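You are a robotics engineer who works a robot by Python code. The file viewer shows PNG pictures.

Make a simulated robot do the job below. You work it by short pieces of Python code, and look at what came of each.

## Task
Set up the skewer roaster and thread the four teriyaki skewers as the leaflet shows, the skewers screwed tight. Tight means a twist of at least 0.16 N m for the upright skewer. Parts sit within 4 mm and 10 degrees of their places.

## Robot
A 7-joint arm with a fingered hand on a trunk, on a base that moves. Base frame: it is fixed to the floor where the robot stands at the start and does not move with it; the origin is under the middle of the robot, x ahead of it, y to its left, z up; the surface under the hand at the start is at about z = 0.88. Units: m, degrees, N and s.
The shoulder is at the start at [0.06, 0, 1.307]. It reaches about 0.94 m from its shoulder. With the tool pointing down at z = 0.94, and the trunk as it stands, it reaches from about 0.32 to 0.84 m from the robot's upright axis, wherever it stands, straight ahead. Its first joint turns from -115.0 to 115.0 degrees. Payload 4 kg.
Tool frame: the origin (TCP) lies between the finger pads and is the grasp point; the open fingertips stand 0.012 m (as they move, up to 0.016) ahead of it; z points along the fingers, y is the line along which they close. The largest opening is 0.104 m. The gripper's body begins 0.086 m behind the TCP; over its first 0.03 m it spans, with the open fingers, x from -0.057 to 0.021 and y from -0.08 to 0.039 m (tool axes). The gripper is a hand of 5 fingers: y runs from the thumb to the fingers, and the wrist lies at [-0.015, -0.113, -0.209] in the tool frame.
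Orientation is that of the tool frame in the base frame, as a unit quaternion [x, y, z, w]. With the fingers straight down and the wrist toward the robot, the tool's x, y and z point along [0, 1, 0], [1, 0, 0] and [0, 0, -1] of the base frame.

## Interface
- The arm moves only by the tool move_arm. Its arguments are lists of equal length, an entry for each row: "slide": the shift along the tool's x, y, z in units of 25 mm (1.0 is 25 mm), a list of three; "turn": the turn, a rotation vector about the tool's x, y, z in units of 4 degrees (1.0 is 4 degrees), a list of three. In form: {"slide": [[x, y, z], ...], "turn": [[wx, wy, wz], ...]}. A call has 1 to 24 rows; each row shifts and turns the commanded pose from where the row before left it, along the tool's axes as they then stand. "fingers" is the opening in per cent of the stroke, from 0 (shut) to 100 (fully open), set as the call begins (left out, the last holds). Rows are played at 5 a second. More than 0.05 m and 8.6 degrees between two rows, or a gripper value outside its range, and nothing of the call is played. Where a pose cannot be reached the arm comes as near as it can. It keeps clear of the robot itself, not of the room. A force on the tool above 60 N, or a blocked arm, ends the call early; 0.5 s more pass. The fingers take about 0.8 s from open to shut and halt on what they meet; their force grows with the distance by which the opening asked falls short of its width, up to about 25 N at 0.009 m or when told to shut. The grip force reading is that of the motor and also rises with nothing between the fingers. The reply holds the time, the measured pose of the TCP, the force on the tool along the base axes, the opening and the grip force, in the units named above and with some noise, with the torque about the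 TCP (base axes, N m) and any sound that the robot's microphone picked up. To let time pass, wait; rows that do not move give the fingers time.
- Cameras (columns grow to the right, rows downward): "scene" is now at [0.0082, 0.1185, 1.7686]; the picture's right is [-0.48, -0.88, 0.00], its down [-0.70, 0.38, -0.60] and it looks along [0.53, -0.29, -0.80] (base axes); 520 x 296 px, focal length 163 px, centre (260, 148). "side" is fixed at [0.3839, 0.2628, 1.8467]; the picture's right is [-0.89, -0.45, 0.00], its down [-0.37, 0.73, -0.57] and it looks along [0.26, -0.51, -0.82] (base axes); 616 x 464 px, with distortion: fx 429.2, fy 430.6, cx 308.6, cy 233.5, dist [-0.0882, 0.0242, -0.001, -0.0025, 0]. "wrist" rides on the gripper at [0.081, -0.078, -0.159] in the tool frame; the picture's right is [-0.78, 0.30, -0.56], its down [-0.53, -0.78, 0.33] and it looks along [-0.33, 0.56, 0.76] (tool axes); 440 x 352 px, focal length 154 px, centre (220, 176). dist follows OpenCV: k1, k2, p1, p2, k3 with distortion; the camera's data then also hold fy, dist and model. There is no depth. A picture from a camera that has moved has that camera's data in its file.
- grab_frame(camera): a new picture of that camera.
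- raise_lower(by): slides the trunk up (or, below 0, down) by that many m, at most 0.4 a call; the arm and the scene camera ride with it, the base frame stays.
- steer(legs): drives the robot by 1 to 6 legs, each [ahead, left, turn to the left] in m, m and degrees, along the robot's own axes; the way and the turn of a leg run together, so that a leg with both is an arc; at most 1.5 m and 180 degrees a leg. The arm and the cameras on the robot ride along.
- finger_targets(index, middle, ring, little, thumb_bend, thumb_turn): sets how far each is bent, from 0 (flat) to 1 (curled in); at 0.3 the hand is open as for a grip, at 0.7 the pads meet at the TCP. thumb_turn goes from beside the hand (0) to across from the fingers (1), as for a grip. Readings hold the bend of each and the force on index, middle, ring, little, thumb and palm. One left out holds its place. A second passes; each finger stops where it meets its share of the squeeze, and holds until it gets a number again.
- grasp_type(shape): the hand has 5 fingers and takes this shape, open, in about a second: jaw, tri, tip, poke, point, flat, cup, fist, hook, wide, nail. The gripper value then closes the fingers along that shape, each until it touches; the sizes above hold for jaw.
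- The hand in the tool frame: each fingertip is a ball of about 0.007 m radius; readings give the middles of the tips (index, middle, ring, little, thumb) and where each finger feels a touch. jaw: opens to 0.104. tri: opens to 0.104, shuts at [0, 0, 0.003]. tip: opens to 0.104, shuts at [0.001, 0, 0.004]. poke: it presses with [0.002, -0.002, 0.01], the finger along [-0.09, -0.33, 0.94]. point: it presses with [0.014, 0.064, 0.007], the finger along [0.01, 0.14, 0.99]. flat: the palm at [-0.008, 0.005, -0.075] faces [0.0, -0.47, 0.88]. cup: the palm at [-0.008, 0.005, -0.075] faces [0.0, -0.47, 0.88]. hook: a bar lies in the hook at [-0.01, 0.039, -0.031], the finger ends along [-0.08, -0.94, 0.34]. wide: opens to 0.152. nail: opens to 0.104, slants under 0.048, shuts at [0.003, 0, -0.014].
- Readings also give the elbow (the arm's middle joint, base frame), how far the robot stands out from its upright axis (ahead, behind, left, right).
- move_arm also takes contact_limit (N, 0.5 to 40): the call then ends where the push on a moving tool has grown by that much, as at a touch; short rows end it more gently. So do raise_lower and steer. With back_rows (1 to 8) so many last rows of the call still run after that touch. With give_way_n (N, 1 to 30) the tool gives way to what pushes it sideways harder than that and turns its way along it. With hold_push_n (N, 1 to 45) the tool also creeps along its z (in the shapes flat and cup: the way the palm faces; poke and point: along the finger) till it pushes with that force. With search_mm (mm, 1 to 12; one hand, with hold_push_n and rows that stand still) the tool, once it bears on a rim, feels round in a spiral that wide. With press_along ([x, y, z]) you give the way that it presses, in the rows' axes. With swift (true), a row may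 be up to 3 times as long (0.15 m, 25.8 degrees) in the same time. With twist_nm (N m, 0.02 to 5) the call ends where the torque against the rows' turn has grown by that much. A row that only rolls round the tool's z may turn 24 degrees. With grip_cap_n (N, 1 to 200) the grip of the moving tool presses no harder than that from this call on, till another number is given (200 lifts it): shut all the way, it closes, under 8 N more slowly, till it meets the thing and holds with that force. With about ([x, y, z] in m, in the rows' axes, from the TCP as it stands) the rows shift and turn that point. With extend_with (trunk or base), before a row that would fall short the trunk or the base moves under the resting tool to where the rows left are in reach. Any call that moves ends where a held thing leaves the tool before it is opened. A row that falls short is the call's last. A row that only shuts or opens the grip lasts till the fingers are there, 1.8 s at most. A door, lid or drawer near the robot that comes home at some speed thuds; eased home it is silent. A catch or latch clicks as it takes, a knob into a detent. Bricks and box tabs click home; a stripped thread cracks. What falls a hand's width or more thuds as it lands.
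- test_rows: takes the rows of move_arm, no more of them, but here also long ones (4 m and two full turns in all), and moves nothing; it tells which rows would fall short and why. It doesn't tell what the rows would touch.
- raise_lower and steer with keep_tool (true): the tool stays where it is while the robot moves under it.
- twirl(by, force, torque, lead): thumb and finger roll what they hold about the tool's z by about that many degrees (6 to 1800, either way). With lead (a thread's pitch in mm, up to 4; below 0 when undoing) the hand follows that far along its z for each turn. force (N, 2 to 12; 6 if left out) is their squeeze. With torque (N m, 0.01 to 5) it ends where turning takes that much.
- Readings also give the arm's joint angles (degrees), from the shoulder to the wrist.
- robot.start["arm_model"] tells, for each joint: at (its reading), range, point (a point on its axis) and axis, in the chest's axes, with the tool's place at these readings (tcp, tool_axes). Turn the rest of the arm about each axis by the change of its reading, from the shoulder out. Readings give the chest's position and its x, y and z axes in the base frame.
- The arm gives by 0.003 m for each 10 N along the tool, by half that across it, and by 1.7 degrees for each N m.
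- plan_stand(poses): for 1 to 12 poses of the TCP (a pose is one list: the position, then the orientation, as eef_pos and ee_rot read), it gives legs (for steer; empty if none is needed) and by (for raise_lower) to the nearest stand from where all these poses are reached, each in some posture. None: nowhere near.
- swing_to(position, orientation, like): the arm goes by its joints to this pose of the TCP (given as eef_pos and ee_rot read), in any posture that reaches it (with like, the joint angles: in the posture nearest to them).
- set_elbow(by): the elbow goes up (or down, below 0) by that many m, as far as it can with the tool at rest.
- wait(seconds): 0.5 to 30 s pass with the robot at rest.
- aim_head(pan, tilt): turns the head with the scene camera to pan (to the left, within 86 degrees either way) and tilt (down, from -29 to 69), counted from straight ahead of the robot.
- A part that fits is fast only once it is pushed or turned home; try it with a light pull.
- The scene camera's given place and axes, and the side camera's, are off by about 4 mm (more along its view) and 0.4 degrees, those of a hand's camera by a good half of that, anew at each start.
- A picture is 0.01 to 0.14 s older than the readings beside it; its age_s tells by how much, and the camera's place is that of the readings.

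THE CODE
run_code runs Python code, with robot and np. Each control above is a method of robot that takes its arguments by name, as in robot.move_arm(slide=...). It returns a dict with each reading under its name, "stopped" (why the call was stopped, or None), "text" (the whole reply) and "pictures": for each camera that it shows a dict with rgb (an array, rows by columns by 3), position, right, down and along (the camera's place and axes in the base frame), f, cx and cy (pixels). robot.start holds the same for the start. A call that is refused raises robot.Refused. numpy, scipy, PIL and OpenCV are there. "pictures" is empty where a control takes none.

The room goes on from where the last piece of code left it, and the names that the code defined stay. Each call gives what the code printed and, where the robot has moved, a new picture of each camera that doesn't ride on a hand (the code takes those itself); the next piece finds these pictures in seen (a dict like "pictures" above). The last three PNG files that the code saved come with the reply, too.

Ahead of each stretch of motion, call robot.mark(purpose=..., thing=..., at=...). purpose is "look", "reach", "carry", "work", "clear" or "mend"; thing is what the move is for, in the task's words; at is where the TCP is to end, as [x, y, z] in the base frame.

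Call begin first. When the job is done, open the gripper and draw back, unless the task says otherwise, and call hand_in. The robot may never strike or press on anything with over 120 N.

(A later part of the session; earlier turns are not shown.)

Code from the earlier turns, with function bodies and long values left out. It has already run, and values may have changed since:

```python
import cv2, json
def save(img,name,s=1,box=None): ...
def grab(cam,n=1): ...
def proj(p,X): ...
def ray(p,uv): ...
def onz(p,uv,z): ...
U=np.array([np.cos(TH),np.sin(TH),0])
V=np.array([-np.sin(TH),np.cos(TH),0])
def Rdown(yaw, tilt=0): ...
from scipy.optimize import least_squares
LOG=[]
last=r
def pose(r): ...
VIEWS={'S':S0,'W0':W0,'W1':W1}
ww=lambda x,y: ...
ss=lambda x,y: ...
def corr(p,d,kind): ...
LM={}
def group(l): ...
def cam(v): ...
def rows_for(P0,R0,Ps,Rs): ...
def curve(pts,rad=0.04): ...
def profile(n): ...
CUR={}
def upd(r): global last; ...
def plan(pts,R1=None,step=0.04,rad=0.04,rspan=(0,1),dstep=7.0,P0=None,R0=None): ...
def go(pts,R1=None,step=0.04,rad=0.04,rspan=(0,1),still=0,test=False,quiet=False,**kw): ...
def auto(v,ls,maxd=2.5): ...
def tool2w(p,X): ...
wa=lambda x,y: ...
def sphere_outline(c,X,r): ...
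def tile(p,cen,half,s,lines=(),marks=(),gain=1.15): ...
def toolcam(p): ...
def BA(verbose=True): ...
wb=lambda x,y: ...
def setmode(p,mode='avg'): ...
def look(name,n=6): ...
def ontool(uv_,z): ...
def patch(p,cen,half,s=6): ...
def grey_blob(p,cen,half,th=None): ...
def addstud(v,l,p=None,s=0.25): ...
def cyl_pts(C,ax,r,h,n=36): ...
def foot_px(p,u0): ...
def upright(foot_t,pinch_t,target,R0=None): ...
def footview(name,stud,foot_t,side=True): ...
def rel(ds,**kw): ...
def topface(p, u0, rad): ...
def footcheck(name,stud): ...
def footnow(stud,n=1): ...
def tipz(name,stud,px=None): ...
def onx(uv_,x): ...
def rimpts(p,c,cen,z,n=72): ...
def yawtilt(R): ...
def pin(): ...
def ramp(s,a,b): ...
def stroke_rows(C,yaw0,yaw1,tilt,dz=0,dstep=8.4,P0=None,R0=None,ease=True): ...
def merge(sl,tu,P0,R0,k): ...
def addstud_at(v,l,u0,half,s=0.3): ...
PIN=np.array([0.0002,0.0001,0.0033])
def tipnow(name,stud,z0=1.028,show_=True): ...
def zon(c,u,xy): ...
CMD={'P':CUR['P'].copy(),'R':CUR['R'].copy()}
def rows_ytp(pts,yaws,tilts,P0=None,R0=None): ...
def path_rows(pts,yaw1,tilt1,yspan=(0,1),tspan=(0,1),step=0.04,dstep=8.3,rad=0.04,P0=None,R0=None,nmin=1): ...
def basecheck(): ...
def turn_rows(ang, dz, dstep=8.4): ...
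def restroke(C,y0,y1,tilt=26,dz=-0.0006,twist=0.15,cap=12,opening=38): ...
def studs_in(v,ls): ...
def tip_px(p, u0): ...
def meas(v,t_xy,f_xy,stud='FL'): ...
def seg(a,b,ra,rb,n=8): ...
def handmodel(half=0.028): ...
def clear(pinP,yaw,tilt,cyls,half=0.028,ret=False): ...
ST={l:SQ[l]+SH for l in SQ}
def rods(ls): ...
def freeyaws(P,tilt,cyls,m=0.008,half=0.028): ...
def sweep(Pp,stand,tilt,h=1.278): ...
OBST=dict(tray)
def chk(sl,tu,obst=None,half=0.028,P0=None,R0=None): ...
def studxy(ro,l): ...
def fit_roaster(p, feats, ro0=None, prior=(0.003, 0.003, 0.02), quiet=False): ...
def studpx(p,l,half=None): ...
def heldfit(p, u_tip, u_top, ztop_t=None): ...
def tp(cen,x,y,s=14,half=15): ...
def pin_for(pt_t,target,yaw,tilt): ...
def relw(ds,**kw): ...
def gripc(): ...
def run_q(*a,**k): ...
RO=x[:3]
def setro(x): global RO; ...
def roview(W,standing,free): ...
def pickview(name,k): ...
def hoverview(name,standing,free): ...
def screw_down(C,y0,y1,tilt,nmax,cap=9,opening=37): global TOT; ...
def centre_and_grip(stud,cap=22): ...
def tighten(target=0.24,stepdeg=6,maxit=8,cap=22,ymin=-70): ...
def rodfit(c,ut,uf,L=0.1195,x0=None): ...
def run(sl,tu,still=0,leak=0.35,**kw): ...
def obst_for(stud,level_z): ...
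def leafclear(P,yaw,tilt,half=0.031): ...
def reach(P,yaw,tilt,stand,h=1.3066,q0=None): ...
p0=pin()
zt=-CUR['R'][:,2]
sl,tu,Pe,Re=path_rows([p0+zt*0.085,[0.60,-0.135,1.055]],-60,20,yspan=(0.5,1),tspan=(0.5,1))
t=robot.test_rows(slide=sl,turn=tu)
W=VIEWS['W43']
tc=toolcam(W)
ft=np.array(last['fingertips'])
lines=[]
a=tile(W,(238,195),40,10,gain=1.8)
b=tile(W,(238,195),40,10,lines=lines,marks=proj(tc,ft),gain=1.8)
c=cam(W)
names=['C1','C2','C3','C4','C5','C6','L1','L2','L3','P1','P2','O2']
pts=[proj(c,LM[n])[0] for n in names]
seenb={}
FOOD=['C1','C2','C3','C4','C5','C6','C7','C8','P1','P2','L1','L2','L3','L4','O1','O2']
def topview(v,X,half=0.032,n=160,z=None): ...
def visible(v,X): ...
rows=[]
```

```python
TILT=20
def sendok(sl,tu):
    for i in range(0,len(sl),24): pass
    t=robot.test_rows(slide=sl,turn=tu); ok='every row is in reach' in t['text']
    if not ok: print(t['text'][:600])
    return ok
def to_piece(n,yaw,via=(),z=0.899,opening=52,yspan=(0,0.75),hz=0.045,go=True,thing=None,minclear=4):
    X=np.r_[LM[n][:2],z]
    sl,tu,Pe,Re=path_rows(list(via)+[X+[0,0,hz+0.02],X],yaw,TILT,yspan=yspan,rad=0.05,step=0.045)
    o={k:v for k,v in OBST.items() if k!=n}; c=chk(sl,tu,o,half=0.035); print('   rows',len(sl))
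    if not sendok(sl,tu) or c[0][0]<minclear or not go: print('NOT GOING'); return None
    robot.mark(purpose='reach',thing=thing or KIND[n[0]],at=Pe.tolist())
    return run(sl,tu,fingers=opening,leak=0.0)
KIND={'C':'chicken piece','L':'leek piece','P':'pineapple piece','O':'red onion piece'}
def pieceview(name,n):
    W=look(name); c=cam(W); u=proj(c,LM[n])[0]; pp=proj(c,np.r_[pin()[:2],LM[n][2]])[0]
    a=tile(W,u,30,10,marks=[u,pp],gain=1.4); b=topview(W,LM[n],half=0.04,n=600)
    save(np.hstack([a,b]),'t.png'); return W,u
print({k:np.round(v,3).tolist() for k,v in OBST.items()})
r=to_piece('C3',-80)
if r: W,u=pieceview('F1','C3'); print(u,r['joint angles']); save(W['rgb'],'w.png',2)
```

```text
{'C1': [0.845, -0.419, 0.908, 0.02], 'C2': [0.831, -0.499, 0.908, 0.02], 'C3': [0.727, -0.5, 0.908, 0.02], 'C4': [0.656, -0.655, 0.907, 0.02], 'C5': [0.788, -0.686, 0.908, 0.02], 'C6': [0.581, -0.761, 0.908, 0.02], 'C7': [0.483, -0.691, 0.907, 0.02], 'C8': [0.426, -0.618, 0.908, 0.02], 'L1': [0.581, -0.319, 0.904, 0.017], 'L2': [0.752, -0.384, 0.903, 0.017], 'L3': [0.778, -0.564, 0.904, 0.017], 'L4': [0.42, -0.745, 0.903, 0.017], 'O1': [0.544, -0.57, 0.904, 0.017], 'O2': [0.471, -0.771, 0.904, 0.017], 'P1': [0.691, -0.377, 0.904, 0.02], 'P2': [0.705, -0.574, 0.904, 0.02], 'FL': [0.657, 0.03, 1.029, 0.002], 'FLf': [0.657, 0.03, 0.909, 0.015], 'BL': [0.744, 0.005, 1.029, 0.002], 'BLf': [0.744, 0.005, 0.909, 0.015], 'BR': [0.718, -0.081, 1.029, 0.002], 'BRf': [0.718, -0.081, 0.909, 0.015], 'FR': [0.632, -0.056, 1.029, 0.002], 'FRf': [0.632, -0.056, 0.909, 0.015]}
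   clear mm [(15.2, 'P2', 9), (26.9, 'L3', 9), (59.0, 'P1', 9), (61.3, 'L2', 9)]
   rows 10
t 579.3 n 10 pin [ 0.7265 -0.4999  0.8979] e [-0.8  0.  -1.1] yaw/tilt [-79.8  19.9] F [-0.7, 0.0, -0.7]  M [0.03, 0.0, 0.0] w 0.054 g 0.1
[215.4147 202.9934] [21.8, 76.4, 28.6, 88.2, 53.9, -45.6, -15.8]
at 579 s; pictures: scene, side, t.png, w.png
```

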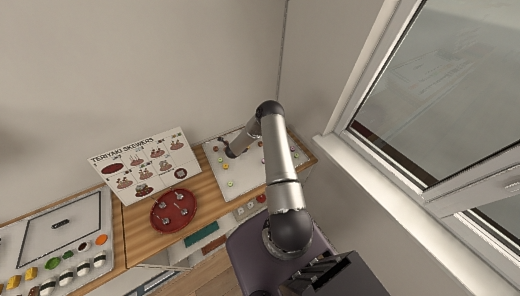

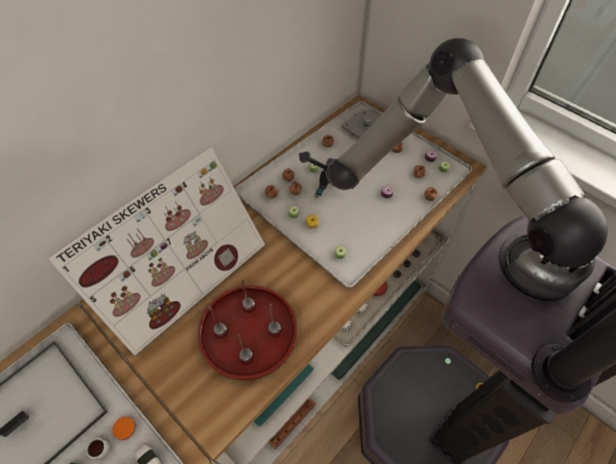

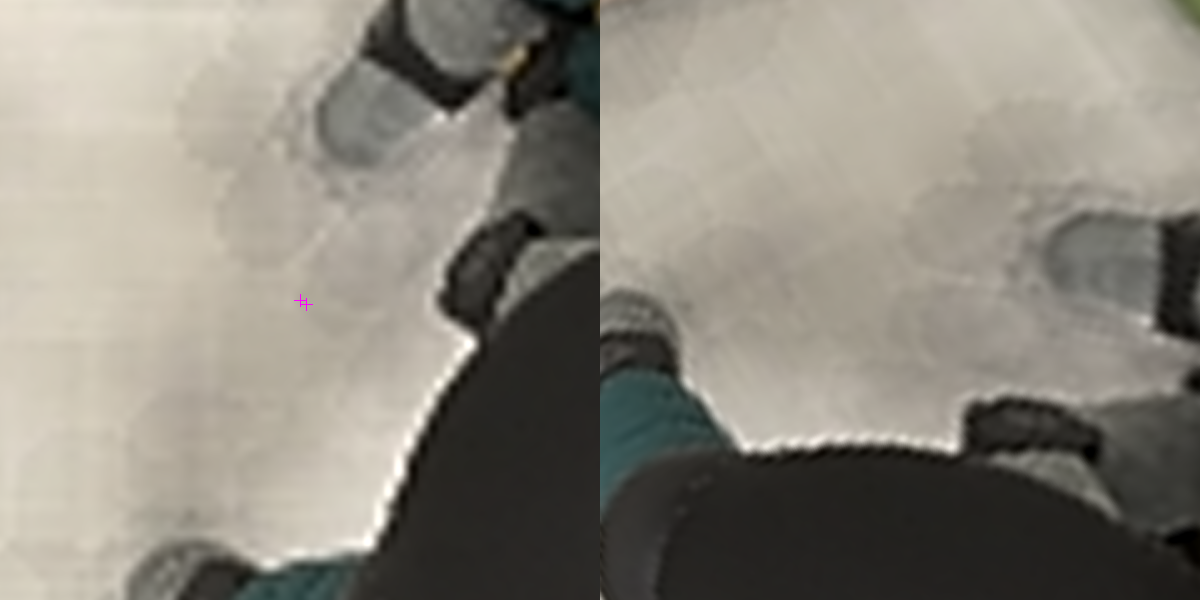

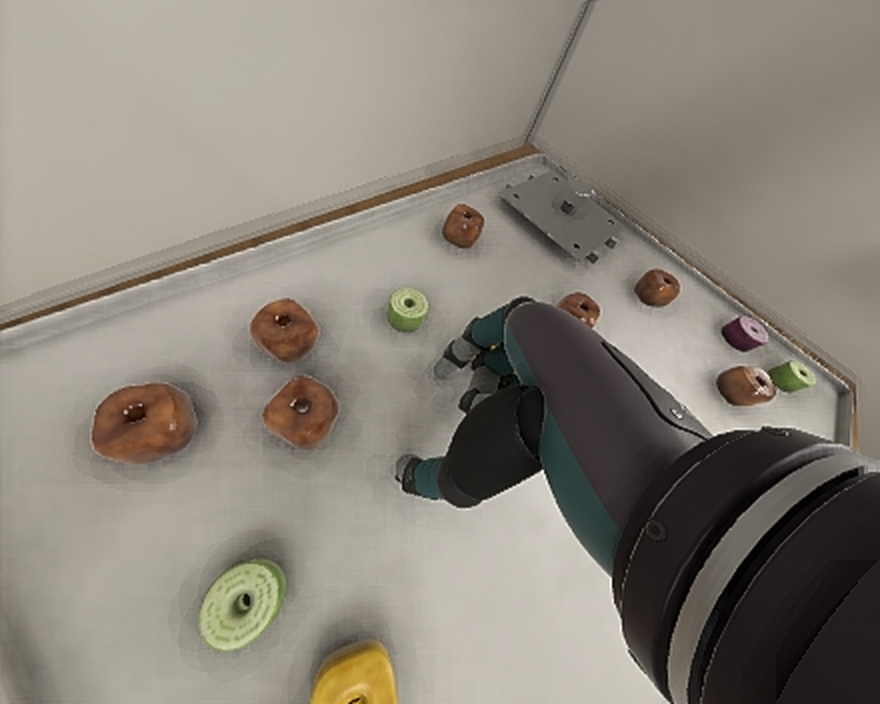

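```python
print(last['text'])
W=look('F1b'); S=grab('side',4); c=cam(W)
X=onz(c,[[151,204]],0.9065)[0]; print('C3 now',X, X-LM['C3'], 'h,y',(X-LM['C3'])@np.cross(CUR['R'][:,1],[0,0,-1.]),(X-LM['C3'])@CUR['R'][:,1])
a=tile(W,(148,187),48,10,gain=1.3)
cs=cam(S); b=tile(S,proj(cs,X)[0],24,20,marks=[proj(cs,X)[0],proj(cs,LM['C3'])[0],proj(cs,LM['C2'])[0]],gain=1.3)
save(np.hstack([a,b]),'t.png')
print(c['position'])
```

```text
time_s: 579.3
eef_pos: [0.7252, -0.5, 0.9009]
ee_rot: [0.981, 0.087, 0.172, -0.017]
ft_force: [-0.7, 0.0, -0.7]
moment: [0.03, 0.0, 0.0]
width: 0.054
gripper_force: 0.1
shape: tip
bend: [0.49, 0.93, 0.95, 0.96, 0.49, 1.0]
finger forces: [0.1, 0.1, 0.1, 0.0, 0.1, 0.0]
fingertips: [[-0.0005, 0.0337, 0.0045], [-0.0081, -0.0042, -0.0485], [-0.0238, -0.007, -0.0558], [-0.0354, -0.0074, -0.0615], [-0.0003, -0.0353, 0.0028]]
joint angles: [21.8, 76.4, 28.6, 88.2, 53.9, -45.6, -15.8]
elbow: [0.4511, -0.4844, 1.3909]
joints allow a turn about the tool's z of: [290.0, -80.0]
trunk travel left (down, up): [-0.889, 0.101]
robot x, y, heading: [0.1311, -0.2421, -17.8]
stands out: [0.674, 0.276, 0.276, 0.276]
chest position: [0.1329, -0.2461, 1.3095]
chest axes: [[0.9519, -0.3065, -0.002], [0.3065, 0.9519, -0.0002], [0.002, -0.0004, 1.0]]
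head pan, tilt: [-28.9, 52.8]
C3 now [ 0.7863 -0.4598  0.9065] [ 0.059   0.0401 -0.    ] h,y 0.06510110475637863 -0.029017309138455828
[ 0.7309 -0.4231  1.0779]
at 579 s; pictures: t.png
```

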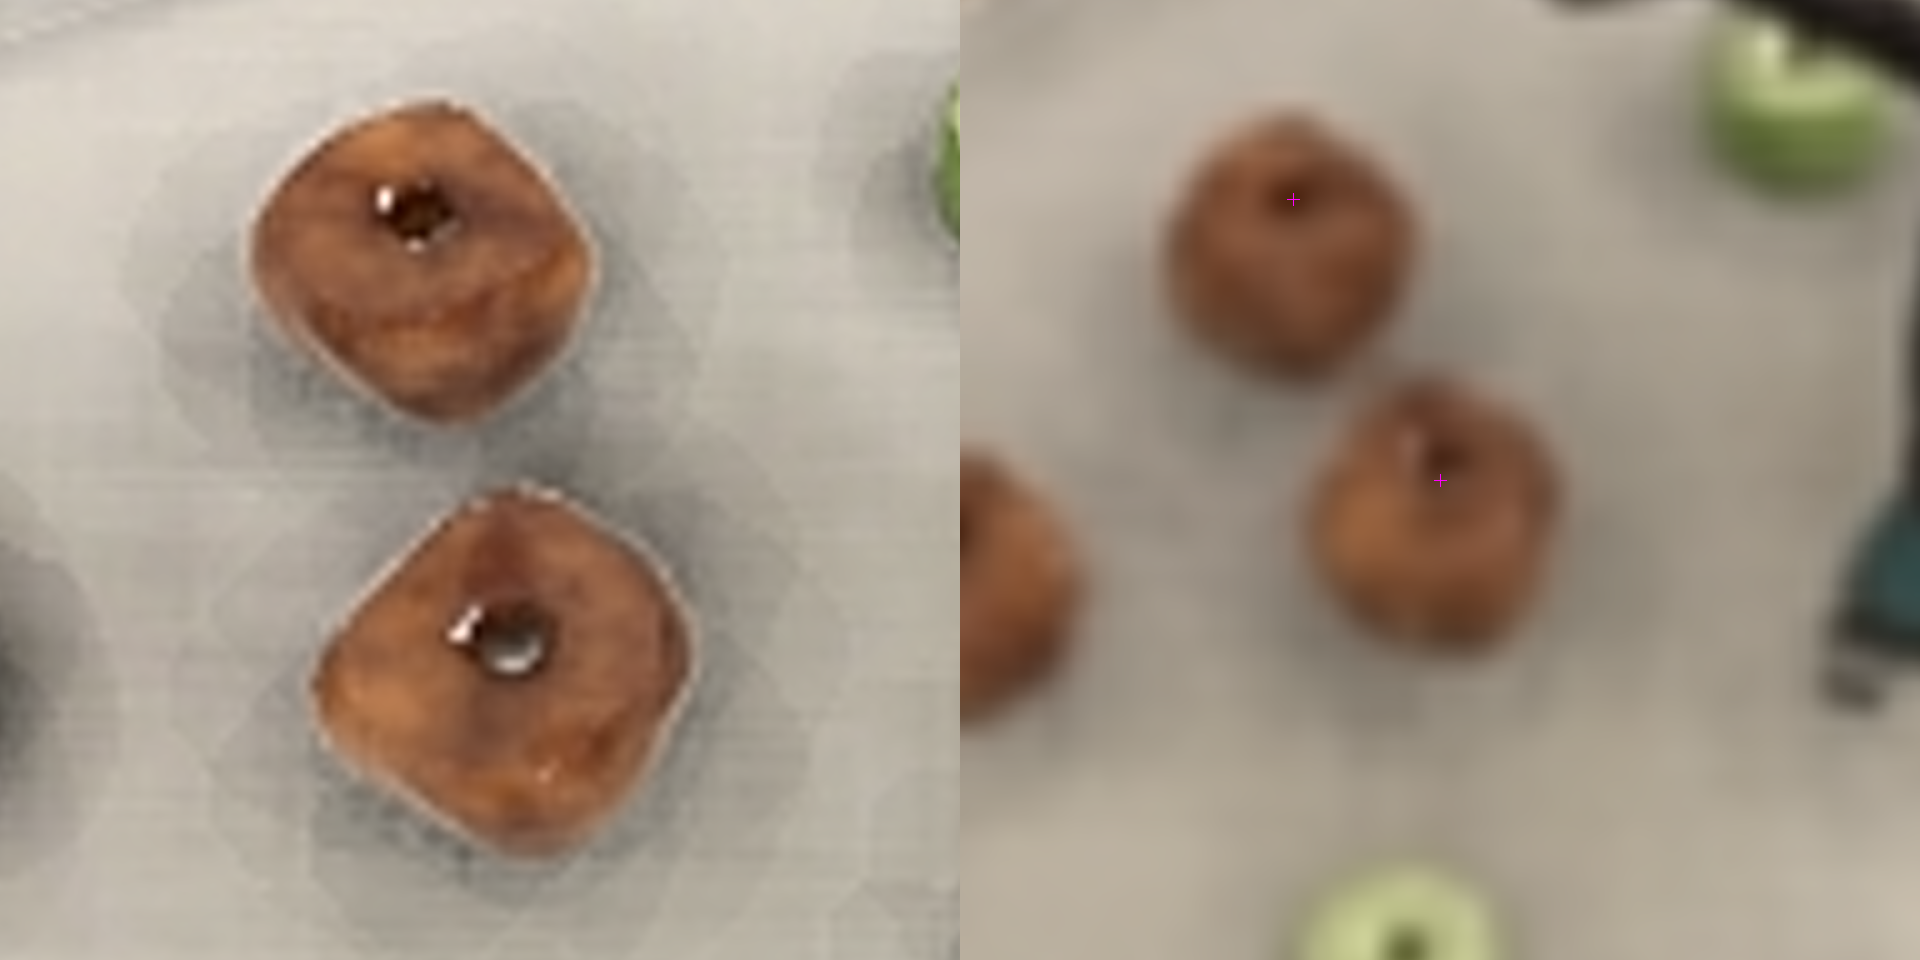

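```python
def outline(v,X,rad=0.034,s=6,kind='C'):
    p=VIEWS[v]; c=cam(v); d=np.array(X)-c['position']
    if d@np.array(c['along'])<0.05: return None
    u=proj(c,X)[0]; h,w=p['f32'].shape[:2]; half=int(np.ceil(np.abs(proj(c,np.array(X)+rad*np.r_[np.eye(3),-np.eye(3)])-u).max()))+2
    if not(half*0.6<u[0]<w-half*0.6 and half*0.6<u[1]<h-half*0.6) or half>70: return None
    x0,y0=u[0]-half,u[1]-half; M=np.array([[s,0,(-x0+0.5)*s-0.5],[0,s,(-y0+0.5)*s-0.5]],float)
    im=cv2.warpAffine(p['f32'],M,(2*half*s,2*half*s),flags=cv2.INTER_CUBIC)
    f={'C':im[...,0]-im[...,2],'P':im[...,0]-im[...,2],'L':im[...,1]-im[...,2],'O':(im[...,0]+im[...,2])/2-im[...,1]}[kind]
    f=f/(im.mean(2)+40)
    n=f.shape[0]; m=n//2; k=max(3,n//7); fin=np.percentile(f[m-k:m+k,m-k:m+k],40); fb=np.median(np.r_[f[0],f[-1],f[:,0],f[:,-1]])
    if fin-fb<0.12: return None
    mask=(f>fb+0.42*(fin-fb)).astype(np.uint8); nl,lab=cv2.connectedComponents(mask)
    ids=lab[m-k:m+k,m-k:m+k]; ids=ids[ids>0]
    if not len(ids): return None
    mk=(lab==np.bincount(ids).argmax()).astype(np.uint8)
    if mk[0].any() or mk[-1].any() or mk[:,0].any() or mk[:,-1].any(): return None
    cnt=max(cv2.findContours(mk,cv2.RETR_EXTERNAL,cv2.CHAIN_APPROX_NONE)[0],key=len)[:,0].astype(float)
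    px=(cnt+0.5)/s-0.5+[x0,y0]
    rs=ray(c,px); a=d/np.linalg.norm(d); e1=np.cross(a,[0,0,1.]); e1/=np.linalg.norm(e1); e2=np.cross(a,e1)
    q=np.c_[rs@e1,rs@e2]/(rs@a)[:,None]; out=[]
    for th in np.linspace(0,2*np.pi,24,endpoint=False):
        t=(q@[np.cos(th),np.sin(th)]).max(); nrm=e1*np.cos(th)+e2*np.sin(th)-t*a; nrm/=np.linalg.norm(nrm); out.append(np.r_[nrm,nrm@c['position']])
    return np.array(out),np.linalg.norm(d)/c['f']
def supp(x,N):
    cx,cy,cz,a,b,c_,yaw,p,q=x; cs,sn=np.cos(yaw),np.sin(yaw); nx=N[:,0]*cs+N[:,1]*sn; ny=-N[:,0]*sn+N[:,1]*cs
    ps,qs=p/(p-1),q/(q-1); hz=(np.abs(a*nx)**ps+np.abs(b*ny)**ps+1e-18)**(1/ps)
    return N[:,:3]@[cx,cy,cz]+(hz**qs+np.abs(c_*N[:,2])**qs+1e-18)**(1/qs)
SH={}
def fitpiece(n,views,X0=None,quiet=False):
    X0=np.r_[LM[n][:2],0.896] if X0 is None else X0; obs=[(v,outline(v,X0,kind=n[0])) for v in views]; obs=[(v,o) for v,o in obs if o is not None]
    if not obs: print(n,'no view'); return None
    rnd=n[0] in 'LO'; best=None
    def f(x): return np.r_[np.concatenate([(supp(x,o[0])-o[0][:,3])/(0.35*o[1]+0.0004) for v,o in obs]),(x[2]-x[5]-0.882)/0.0005,(x[3]-x[4])/(0.0002 if rnd else 0.0015),(x[7]-(2.02 if rnd else 3.5))/(0.01 if rnd else 0.7),(x[8]-(3.5 if n[0]=='C' else 8))/1,(x[5]-(0.015 if n[0]=='C' else 0.0115))/0.003]
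    for y in ((0,) if rnd else (0,0.5,1.0)):
        s=least_squares(f,[X0[0],X0[1],0.896,0.016,0.016,0.014,y,2.02 if rnd else 3.5,3.5],x_scale=[.001]*6+[.1,.5,.5],loss='soft_l1',bounds=([-9]*7+[1.9,1.9],[9]*7+[12,16]))
        if best is None or s.cost<best.cost: best=s
    x=best.x; SH[n]=x
    if not quiet: print(n,'xy',x[:2].round(4),'top',round(x[2]+x[5],4),'w',(x[3:5]*2000).round(1),'yaw',round((np.degrees(x[6])+90)%90-90),'p,q',x[7:].round(1),{v:round(float(np.sqrt(np.mean((supp(x,o[0])-o[0][:,3])**2))*1000),1) for v,o in obs})
    return x
VIEWS['S2']=S
for n in FOOD:
    if n=='C3':
        fitpiece(n,['W20','W21','W35','W43','W42','W41','S']); fitpiece(n,['F1b','S2'],np.array([0.785,-0.459,0.896]))
    else: fitpiece(n,['F1b','W35','W43','W42','W41','S2']+(['W20','W21'] if n[0]=='P' else []))
```

```text
C1 xy [ 0.8455 -0.4173] top 0.9127 w [34.5 36.4] yaw -37 p,q [2.4 2.7] {'F1b': 0.6, 'W35': 1.2, 'W43': 0.8, 'W42': 1.0, 'W41': 0.9, 'S2': 1.0}
C2 xy [ 0.8323 -0.4965] top 0.9123 w [33.4 33.6] yaw -6 p,q [2.9 3.2] {'F1b': 1.0, 'W35': 1.1, 'W43': 0.9, 'W42': 1.4, 'W41': 0.7, 'S2': 1.1}
C3 xy [ 0.7287 -0.4982] top 0.9101 w [33.9 37.2] yaw -35 p,q [1.9 3.7] {'W20': 1.7, 'W21': 1.2, 'W35': 2.0, 'W43': 1.3, 'W42': 1.2, 'S': 1.2}
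C3 xy [ 0.7877 -0.4598] top 0.9161 w [32.8 32.9] yaw -89 p,q [3.3 2.7] {'F1b': 0.7, 'S2': 1.0}
C4 xy [ 0.6585 -0.6529] top 0.9132 w [33.1 35.6] yaw -59 p,q [2.2 2.4] {'F1b': 4.0, 'W43': 1.5, 'W42': 1.5, 'W41': 0.7}
C5 xy [ 0.7894 -0.682 ] top 0.9113 w [33.5 33.8] yaw -84 p,q [3.4 3.4] {'F1b': 0.9, 'W35': 1.2, 'W43': 0.8, 'W42': 1.1, 'W41': 0.8, 'S2': 1.2}
C6 xy [ 0.5833 -0.7604] top 0.9091 w [33.6 33.4] yaw -75 p,q [3.2 3.7] {'F1b': 1.0, 'W35': 2.1, 'W43': 0.8, 'W42': 1.0, 'W41': 0.7}
C7 xy [ 0.4867 -0.6853] top 0.917 w [31.8 31.7] yaw -64 p,q [3.6 2.8] {'W43': 1.5, 'W42': 2.0, 'W41': 2.0, 'S2': 1.1}
C8 xy [ 0.4289 -0.6186] top 0.9093 w [33.3 34.3] yaw -25 p,q [2.6 3.7] {'W42': 1.4, 'W41': 0.6, 'S2': 0.6}
P1 xy [ 0.6937 -0.376 ] top 0.9061 w [32.9 32.8] yaw -49 p,q [3.2 4.7] {'W43': 0.5, 'W42': 1.2, 'W41': 0.5, 'S2': 1.2, 'W20': 0.6, 'W21': 0.9}
P2 xy [ 0.7095 -0.5755] top 0.9022 w [32.8 33.6] yaw -89 p,q [3.1 8.1] {'W35': 0.9, 'W43': 0.8, 'W42': 0.7, 'W21': 1.5}
L1 xy [ 0.5837 -0.3195] top 0.9049 w [31.  31.3] yaw -5 p,q [2.  4.4] {'W43': 0.6, 'W41': 0.7, 'S2': 0.7}
L2 xy [ 0.7543 -0.3835] top 0.9039 w [30.3 30.3] yaw -15 p,q [2.  7.6] {'F1b': 0.4, 'W43': 0.8, 'W42': 1.3, 'W41': 0.6, 'S2': 1.2}
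L3 xy [ 0.7806 -0.5628] top 0.904 w [30. 30.] yaw -30 p,q [2.  7.2] {'F1b': 0.5, 'W35': 1.1, 'W43': 0.8, 'W42': 0.8, 'W41': 0.7, 'S2': 1.4}
L4 xy [ 0.4229 -0.7461] top 0.9022 w [30.7 30.8] yaw -29 p,q [2. 8.] {'F1b': 0.9, 'W43': 0.7, 'W42': 0.8, 'W41': 1.3, 'S2': 1.0}
O1 xy [ 0.5451 -0.5767] top 0.901 w [33.8 33.8] yaw -42 p,q [2. 8.] {'W41': 0.4}
O2 no view
at 579 s; pictures: none, as the robot has not moved
```

```python
TOPZ={'C':0.9125,'L':0.904,'P':0.904,'O':0.904}
for n in FOOD:
    if n in SH and n[0]!='O' and n not in('C7',): LM[n]=np.r_[(0.5*LM[n][:2]+0.5*SH[n][:2]) if n!='C3' else SH[n][:2],LM[n][2]]
    OBST[n]=(LM[n][0],LM[n][1],TOPZ[n[0]]+0.001,0.020 if n[0] in 'CP' else 0.017)
p0=pin(); X=np.r_[LM['C3'][:2],0.948]
sl,tu,Pe,Re=path_rows([p0+[0,0,0.05],X],-87,TILT,yspan=(0.4,1),rad=0.025)
chk(sl,tu,half=0.036)
if sendok(sl,tu):
    robot.mark(purpose='mend',thing='chicken piece that slid on the tray',at=Pe.tolist())
    r=run(sl,tu,leak=0)
    r=upd(robot.grasp_type(shape='tri')); print(r['text'])
    W,u=pieceview('F2','C3'); save(W['rgb'],'w.png',2)
```

```text
clear mm [(15.5, 'P2', 0), (28.2, 'L3', 0), (28.7, 'C3', 3), (33.8, 'C2', 3)]
t 580.6 n 4 pin [ 0.7872 -0.4593  0.9473] e [-0.5  0.5 -0.7] yaw/tilt [-86.9  19.9] F [0.6, 0.7, 0.1]  M [0.01, -0.02, -0.02] w 0.054 g 0.1
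time_s: 581.5
eef_pos: [0.7859, -0.4593, 0.9499]
ee_rot: [0.985, 0.027, 0.173, -0.005]
ft_force: [-0.2, 0.4, -0.8]
moment: [0.01, 0.02, -0.02]
width: 0.095
gripper_force: 0.2
shape: tri
bend: [0.31, 0.35, 0.95, 0.96, 0.34, 0.98]
finger forces: [0.1, 0.1, 0.0, 0.0, 0.1, 0.0]
fingertips: [[0.0086, 0.0571, 0.0028], [-0.0089, 0.0529, 0.0049], [-0.0238, -0.007, -0.0558], [-0.0354, -0.0074, -0.0615], [0.0012, -0.0584, 0.0019]]
joint angles: [13.8, 74.7, 33.6, 79.5, 72.1, -53.3, -24.9]
elbow: [0.4738, -0.4417, 1.4013]
trunk travel left (down, up): [-0.889, 0.101]
robot x, y, heading: [0.1311, -0.2421, -17.8]
stands out: [0.729, 0.276, 0.276, 0.276]
chest position: [0.1332, -0.2459, 1.3099]
chest axes: [[0.9519, -0.3065, -0.0021], [0.3065, 0.9519, -0.0005], [0.0022, -0.0002, 1.0]]
head pan, tilt: [-28.9, 52.8]
at 582 s; pictures: scene, side, t.png, w.png
```

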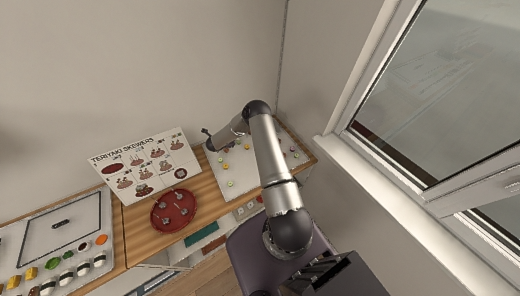

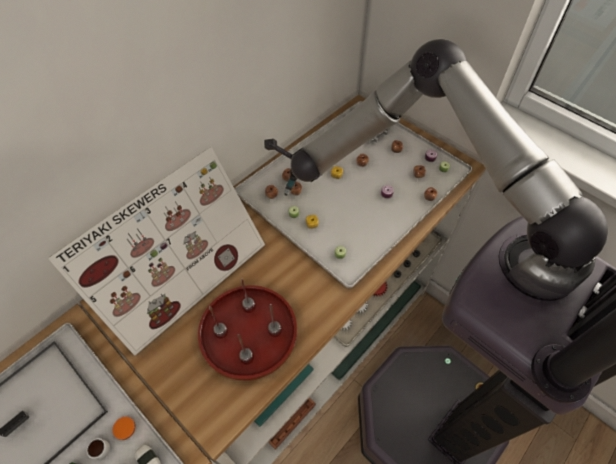

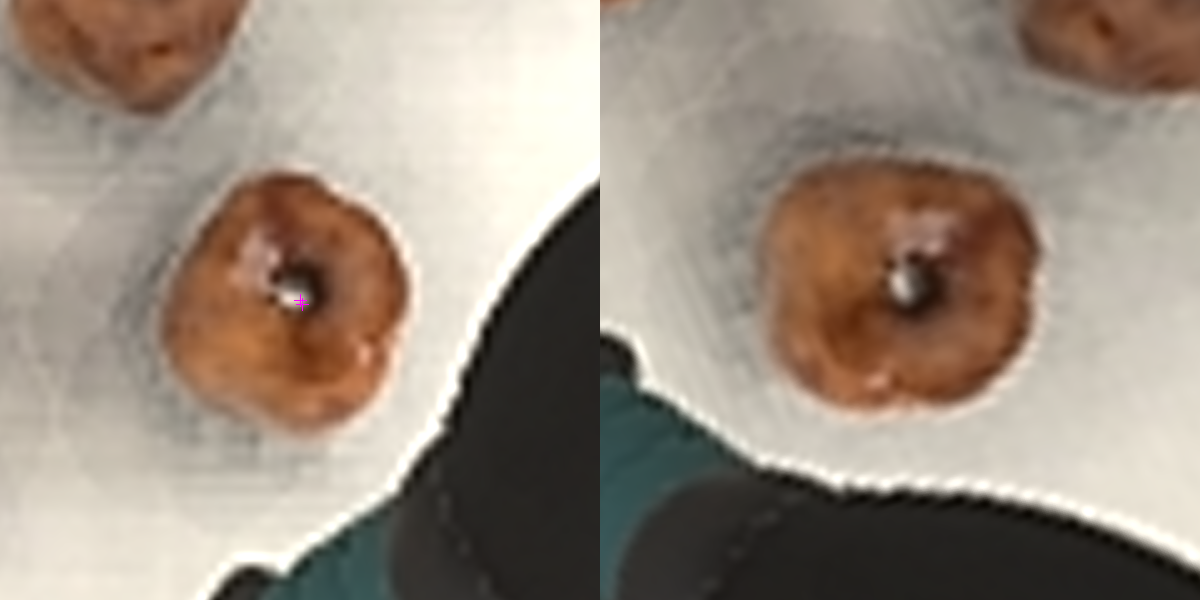

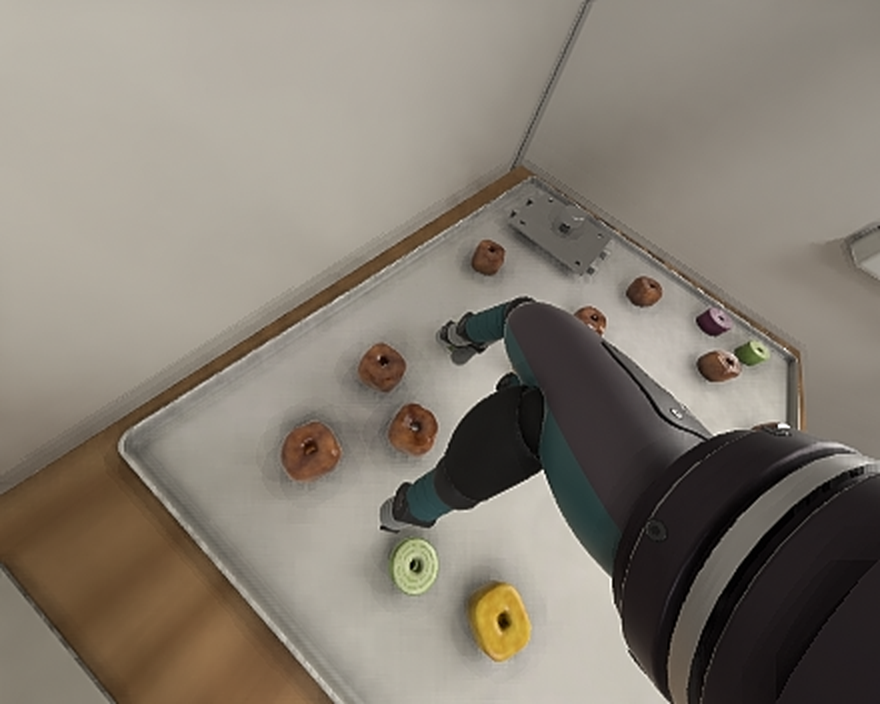

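```python
rows=[]
for v in ('F1b','F2'):
    c=cam(v); ims=[]
    for n in ('C3','C1','C2','L2'):
        X=np.r_[LM[n][:2],TOPZ[n[0]]]; d=X-c['position']; print(v,n,'view angle',np.degrees(np.arccos(-d[2]/np.linalg.norm(d))).round(1),'dir',np.degrees(np.arctan2(d[1],d[0])).round())
        ims.append(tile(VIEWS[v],proj(c,np.r_[X[:2],0.9])[0],22,9,marks=[proj(c,X)[0],proj(c,np.r_[X[:2],0.8825])[0]],gain=1.3))
    rows.append(np.hstack(ims))
save(np.vstack(rows),'t.png')
fitpiece('C3',['F1b','S2','F2'],np.array([0.787,-0.459,0.896])); fitpiece('C1',['F1b','S2','F2']); fitpiece('C2',['F1b','S2','F2'])
```

```text
F1b C3 view angle 22.3 dir -33.0
F1b C1 view angle 34.7 dir 2.0
F1b C2 view angle 37.2 dir -36.0
F1b L2 view angle 14.6 dir 61.0
F2 C3 view angle 20.0 dir -100.0
F2 C1 view angle 14.8 dir -38.0
F2 C2 view angle 29.0 dir -75.0
F2 L2 view angle 12.1 dir -179.0
C3 xy [ 0.7892 -0.4612] top 0.9121 w [34.3 34.2] yaw -89 p,q [2.8 2.8] {'F1b': 1.2, 'S2': 0.7, 'F2': 0.9}
C1 xy [ 0.8461 -0.418 ] top 0.9117 w [35.9 34.8] yaw -35 p,q [2.5 2.8] {'F1b': 1.0, 'S2': 0.8, 'F2': 1.1}
C2 xy [ 0.8337 -0.4987] top 0.908 w [34.6 34.1] yaw -7 p,q [2.9 3.5] {'F1b': 1.3, 'S2': 1.0, 'F2': 0.8}
at 582 s; pictures: t.png
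```

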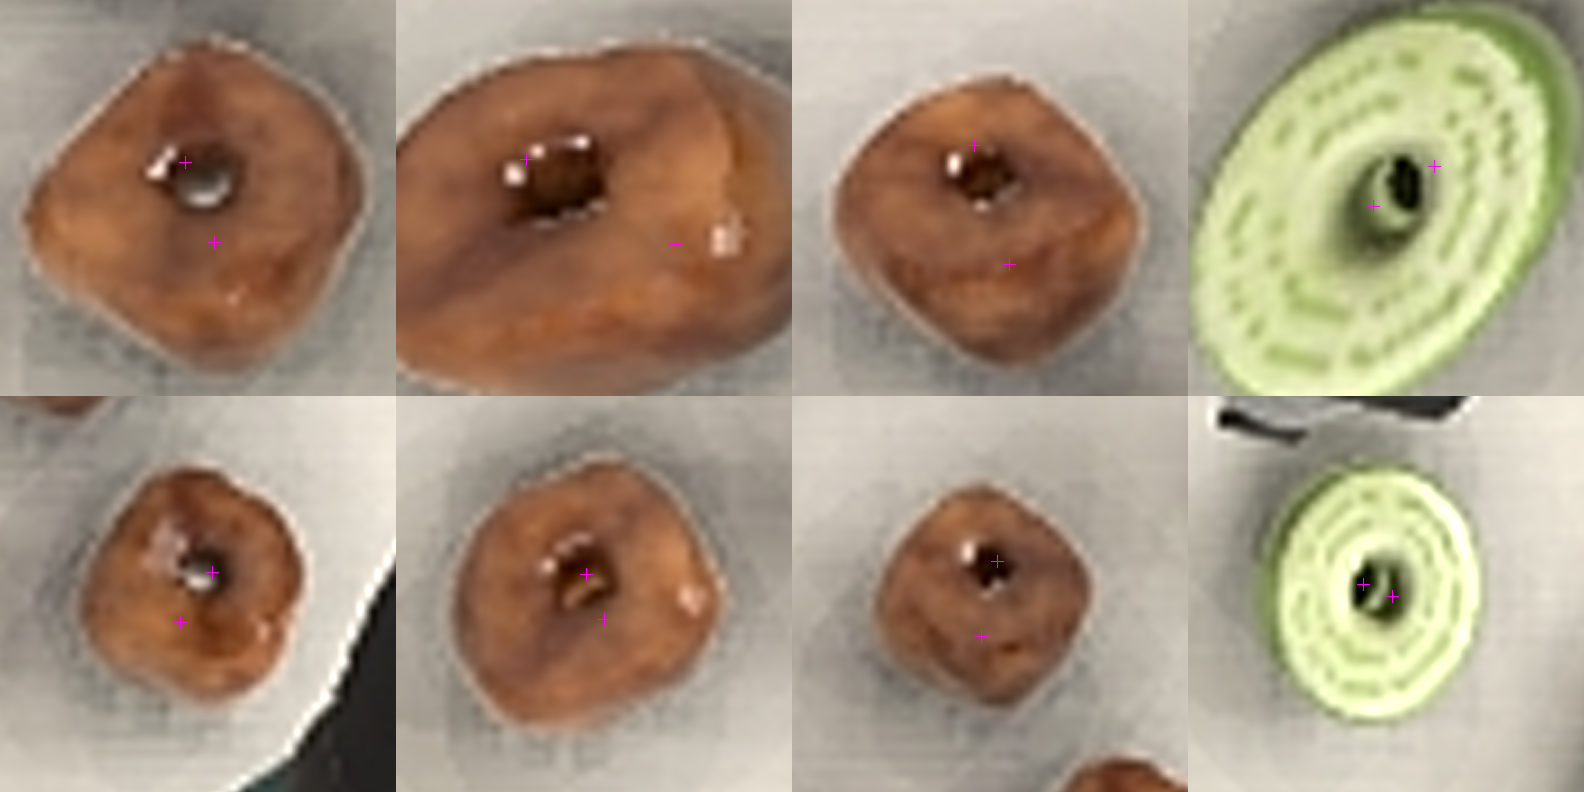

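```python
def handmodel(half=0.028):
    S=[]
    for x in np.linspace(-0.044,0.008,6):
        S+=seg([x,0.032,-0.077],[x,-0.066,-0.130],0.014,0.014,12); S+=seg([x,0.03,-0.09],[x,-0.06,-0.145],0.014,0.014,10)
    S+=seg([-0.015,-0.068,-0.150],[-0.015,-0.113,-0.209],0.040,0.046,6); S+=seg([-0.015,-0.113,-0.209],[-0.015,-0.113,-0.209],0.052,0.052,1)
    S+=seg([0.002,-0.04,-0.10],[0,-0.048,-0.05],0.021,0.013); S+=seg([0,-0.048,-0.05],[0,-half,0.003],0.012,0.008)
    for x in (0.0086,-0.009):
        S+=seg([x,0.035,-0.072],[x,half+0.014,-0.025],0.011,0.009); S+=seg([x,half+0.014,-0.025],[x,half,0.004],0.009,0.0075)
    for x,z in((-0.027,-0.024),(-0.044,-0.036)):
        S+=seg([x,0.033,-0.07],[x,0.027,z-0.003],0.01,0.009,5)+seg([x,0.027,z-0.003],[x,0.003,z],0.01,0.01,4)+seg([x,0.003,z],[x,-0.005,z-0.027],0.008,0.007,4)
    S+=seg([0.085,-0.085,-0.17],[0.02,-0.10,-0.19],0.025,0.012,5)
    return np.array([s[0] for s in S]),np.array([s[1] for s in S])
for tilt in (12,15,18,20,23):
    print(tilt,[round(float(clear(np.r_[ST['FR'][:2],z],0,tilt,{'o':(ST['FR'][0],ST['FR'][1],1.027,0.0025)},0.024)[0])*1000,1) for z in (0.925,0.952,0.978,1.0)],
      'piece',round(float(clear([0,0,0.9],0,tilt,{'o':(0,0,0.9125,0.018)},0.04)[0])*1000,1))
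LM['C3']=np.array([0.7888,-0.4607,0.909])
X=np.r_[LM['C3'][:2],0.900]
sl,tu,Pe,Re=path_rows([X],-88,TILT,step=0.016)
chk(sl,tu,{k:v for k,v in OBST.items() if k!='C3'},half=0.038)
robot.mark(purpose='reach',thing='chicken piece',at=Pe.tolist())
r=run(sl,tu,fingers=54,contact_limit=3,leak=0)
W,u=pieceview('F3','C3'); print(r['fingertips'])
```

```text
12 [-3.4, 7.2, 13.6, 13.6] piece 6.8
15 [1.3, 9.2, 13.6, 13.6] piece 6.9
18 [6.0, 11.8, 13.6, 13.6] piece 7.2
20 [9.1, 13.6, 13.6, 13.6] piece 7.4
23 [13.6, 13.6, 13.6, 13.6] piece 7.9
   clear mm [(6.0, 'C2', 4), (21.7, 'L2', 4), (29.2, 'L3', 4), (30.2, 'C1', 4)]
t 583.9 n 5 pin [ 0.7894 -0.4609  0.9013] e [ 0.6 -0.3  1.3] yaw/tilt [-87.9  19.8] F [0.3, -0.3, 0.2]  M [-0.01, -0.04, 0.02] w 0.0561 g 0.1
[[0.0078, 0.0351, 0.0043], [-0.0089, 0.035, 0.0029], [-0.0238, -0.007, -0.0558], [-0.0354, -0.0074, -0.0615], [0.0, -0.0363, 0.003]]
at 584 s; pictures: scene, side, t.png
```

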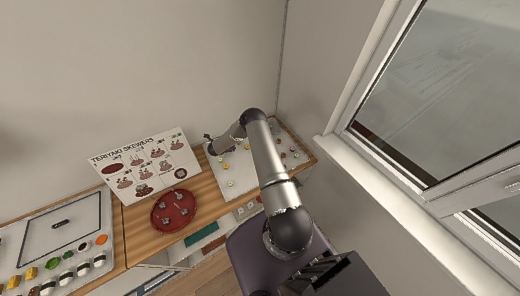

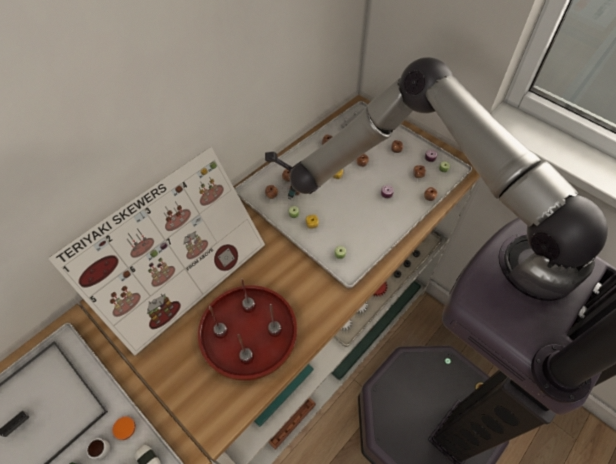

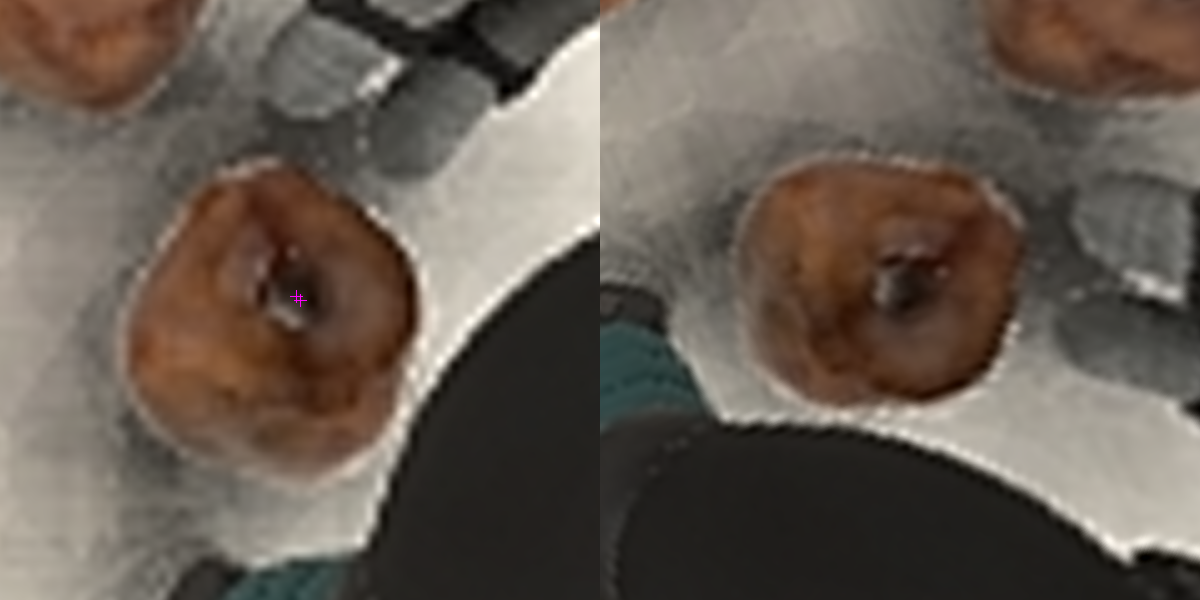

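```python
r=run([[0,0,0]],[[0,0,0]],fingers=0,grip_cap_n=5,leak=0)
print(r['text'])
def heldview(name,extra=()):
    W=look(name); c=cam(W); u=proj(c,pin()+[0,0,0.008])[0]
    a=tile(W,u,30,10,marks=[u],gain=1.5); b=topview(W,pin()+[0,0,0.008],half=0.04,n=600); cv2.drawMarker(b,(300,300),(255,0,255),cv2.MARKER_CROSS,12,1)
    save(np.hstack([a,b]),'t.png'); return W,u
W,u=heldview('F4')
```

```text
t 585.6 n 1 pin [ 0.7894 -0.4609  0.9012] e [ 0.6 -0.3  1.2] yaw/tilt [-87.9  19.8] F [-0.5, 0.3, 0.5] [0.0, -0.16, 0.1] M [-0.04, 0.04, 0.0] w 0.0292 g 5.1
    ff [2.5, 3.0, 0.1, 0.0, 5.7, 0.0] touch [[0.007, 0.0167, 0.0025], [-0.0072, 0.0153, 0.0037], [-0.0011, -0.0186, 0.0015]] tips [0.0089, 0.0211, 0.0041] [0.0003, -0.0247, 0.0036]
time_s: 585.6
eef_pos: [0.7881, -0.4609, 0.9042]
ee_rot: [0.985, 0.018, 0.172, -0.004]
ft_force: [-0.5, 0.3, 0.5]
mean force: [0.0, -0.16, 0.1]
moment: [-0.04, 0.04, 0.0]
width: 0.0292
gripper_force: 5.1
shape: tri
bend: [0.59, 0.59, 0.97, 0.98, 0.57, 1.0]
finger forces: [2.5, 3.0, 0.1, 0.0, 5.7, 0.0]
fingertips: [[0.0089, 0.0211, 0.0041], [-0.0094, 0.0211, 0.0054], [-0.025, -0.0068, -0.0588], [-0.0358, -0.0085, -0.0642], [0.0003, -0.0247, 0.0036]]
touch: [[0.007, 0.0167, 0.0025], [-0.0072, 0.0153, 0.0037], -, -, [-0.0011, -0.0186, 0.0015]]
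joint angles: [12.0, 80.7, 31.7, 74.4, 70.3, -52.5, -22.7]
elbow: [0.4859, -0.4334, 1.364]
joints allow a turn about the tool's z of: [280.0, -100.0]
trunk travel left (down, up): [-0.889, 0.101]
robot x, y, heading: [0.1311, -0.2421, -17.8]
stands out: [0.72, 0.276, 0.276, 0.276]
chest position: [0.1333, -0.2458, 1.3098]
chest axes: [[0.9519, -0.3065, -0.0022], [0.3065, 0.9519, -0.0005], [0.0022, -0.0002, 1.0]]
head pan, tilt: [-28.9, 52.8]
at 586 s; pictures: scene, side, t.png
```

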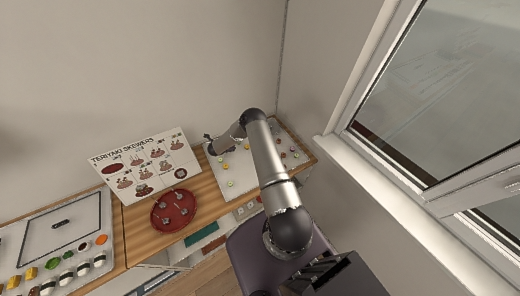

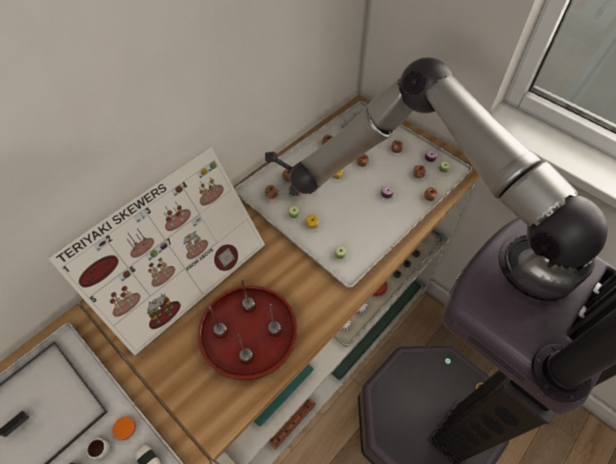

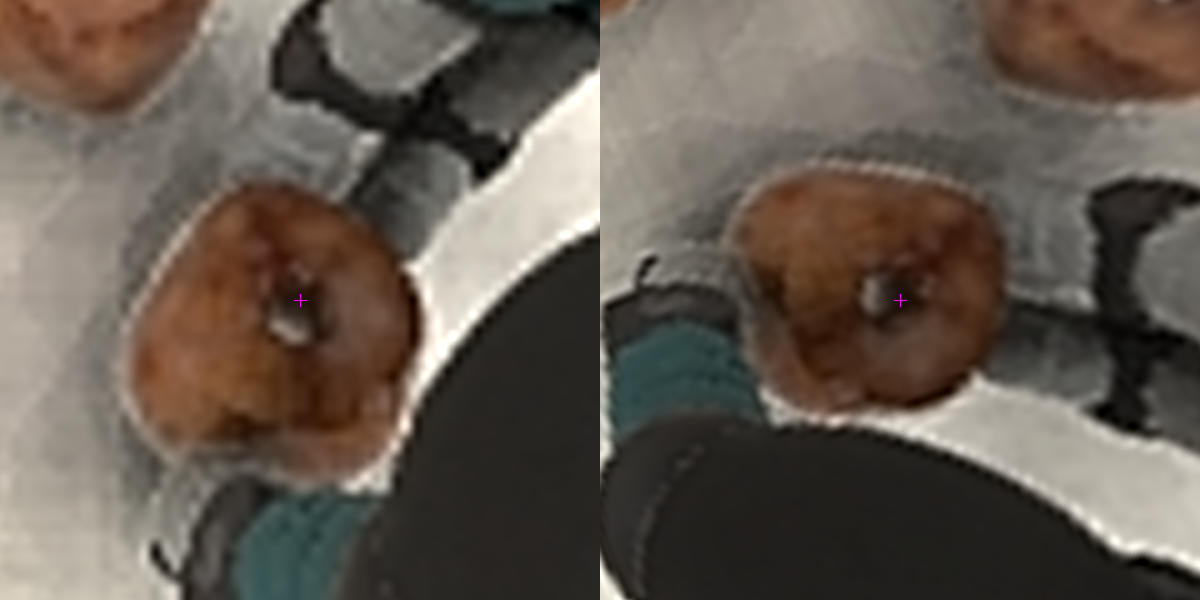

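```python
_hm=handmodel; HELD={'on':False,'bot':0.0187}
def handmodel(half=0.028):
    Cc,rr=_hm(half)
    if HELD['on']:
        R=Rdown(0,TILT); E=[PIN+R.T@np.array([0.011*np.cos(a),0.011*np.sin(a),-HELD['bot']+0.007]) for a in np.arange(8)*np.pi/4]+[PIN+R.T@np.array([0,0,-HELD['bot']+0.007])]
        Cc=np.vstack([Cc,E]); rr=np.r_[rr,[0.008]*9]
    return Cc,rr
ZTIP=1.0245
def carry(n,stud,yaw,gap=0.010,yspan=(0.15,0.9),via=None):
    HELD['on']=True; HELD['bot']=pin()[2]-0.8825; OBST.pop(n,None)
    p0=pin(); X=np.r_[ST[stud][:2],ZTIP+HELD['bot']+gap]
    d=X-p0; d[2]=0; d/=np.linalg.norm(d)
    # rise on the way, be above the tips well before the roaster
    s0=max(0.0,((RO[:2]-p0[:2])@d[:2])-0.15)
    pts=[p0+[0,0,0.06],np.r_[(p0+d*s0)[:2],X[2]+0.018],np.r_[(X-d*0.03)[:2],X[2]+0.014],X] if via is None else via+[X]
    sl,tu,Pe,Re=path_rows(pts,yaw,TILT,yspan=yspan,rad=0.05,step=0.045)
    c=chk(sl,tu,half=0.024); HELD['on']=False; print('   rows',len(sl))
    if len(sl)>24 or not sendok(sl,tu) or c[0][0]<4: print('NOT GOING'); return None
    robot.mark(purpose='carry',thing=KIND[n[0]]+' onto the '+NAME[stud]+' skewer',at=Pe.tolist())
    return run(sl,tu,leak=0)
NAME={'FL':'front-left','FR':'front-right','BL':'back-left','BR':'back-right'}
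r=carry('C3','FR',-55)
if r:
    W=look('F5'); items,pts=roview(W,['FL','BL','BR','FR'],[]); save(W['rgb'],'w.png',2)
    u=proj(cam(W),pin()+[0,0,0.008])[0]; save(tile(W,u,30,14,marks=[u],gain=1.5),'u.png'); print(r['joint angles'])
```

```text
clear mm [(4.5, 'FR', 12), (9.0, 'C2', 0), (29.7, 'L2', 0), (31.1, 'C1', 1)]
   rows 13
t 588.8 n 13 pin [ 0.6299 -0.0542  1.0547] e [-1.9  1.6  1.5] yaw/tilt [-54.9  20. ] F [-0.3, -0.6, 0.1]  M [0.0, -0.04, 0.02] w 0.0285 g 4.8
    ff [2.7, 2.8, 0.0, 0.0, 5.2, 0.0] touch [[0.0056, 0.0168, 0.0028], [-0.0081, 0.015, 0.0035], [-0.001, -0.0198, 0.0029]] tips [0.0089, 0.0202, 0.0037] [-0.0001, -0.0251, 0.0021]
[('FL', 1.0245), ('FL', 0.9075), ('BL', 1.0245), ('BL', 0.9075), ('BR', 1.0245), ('BR', 0.9075), ('FR', 1.0245), ('FR', 0.9075)]
[-17.1, 59.0, 51.3, 110.6, 76.9, -74.4, -10.1]
at 589 s; pictures: scene, side, t.png, w.png, u.png
```

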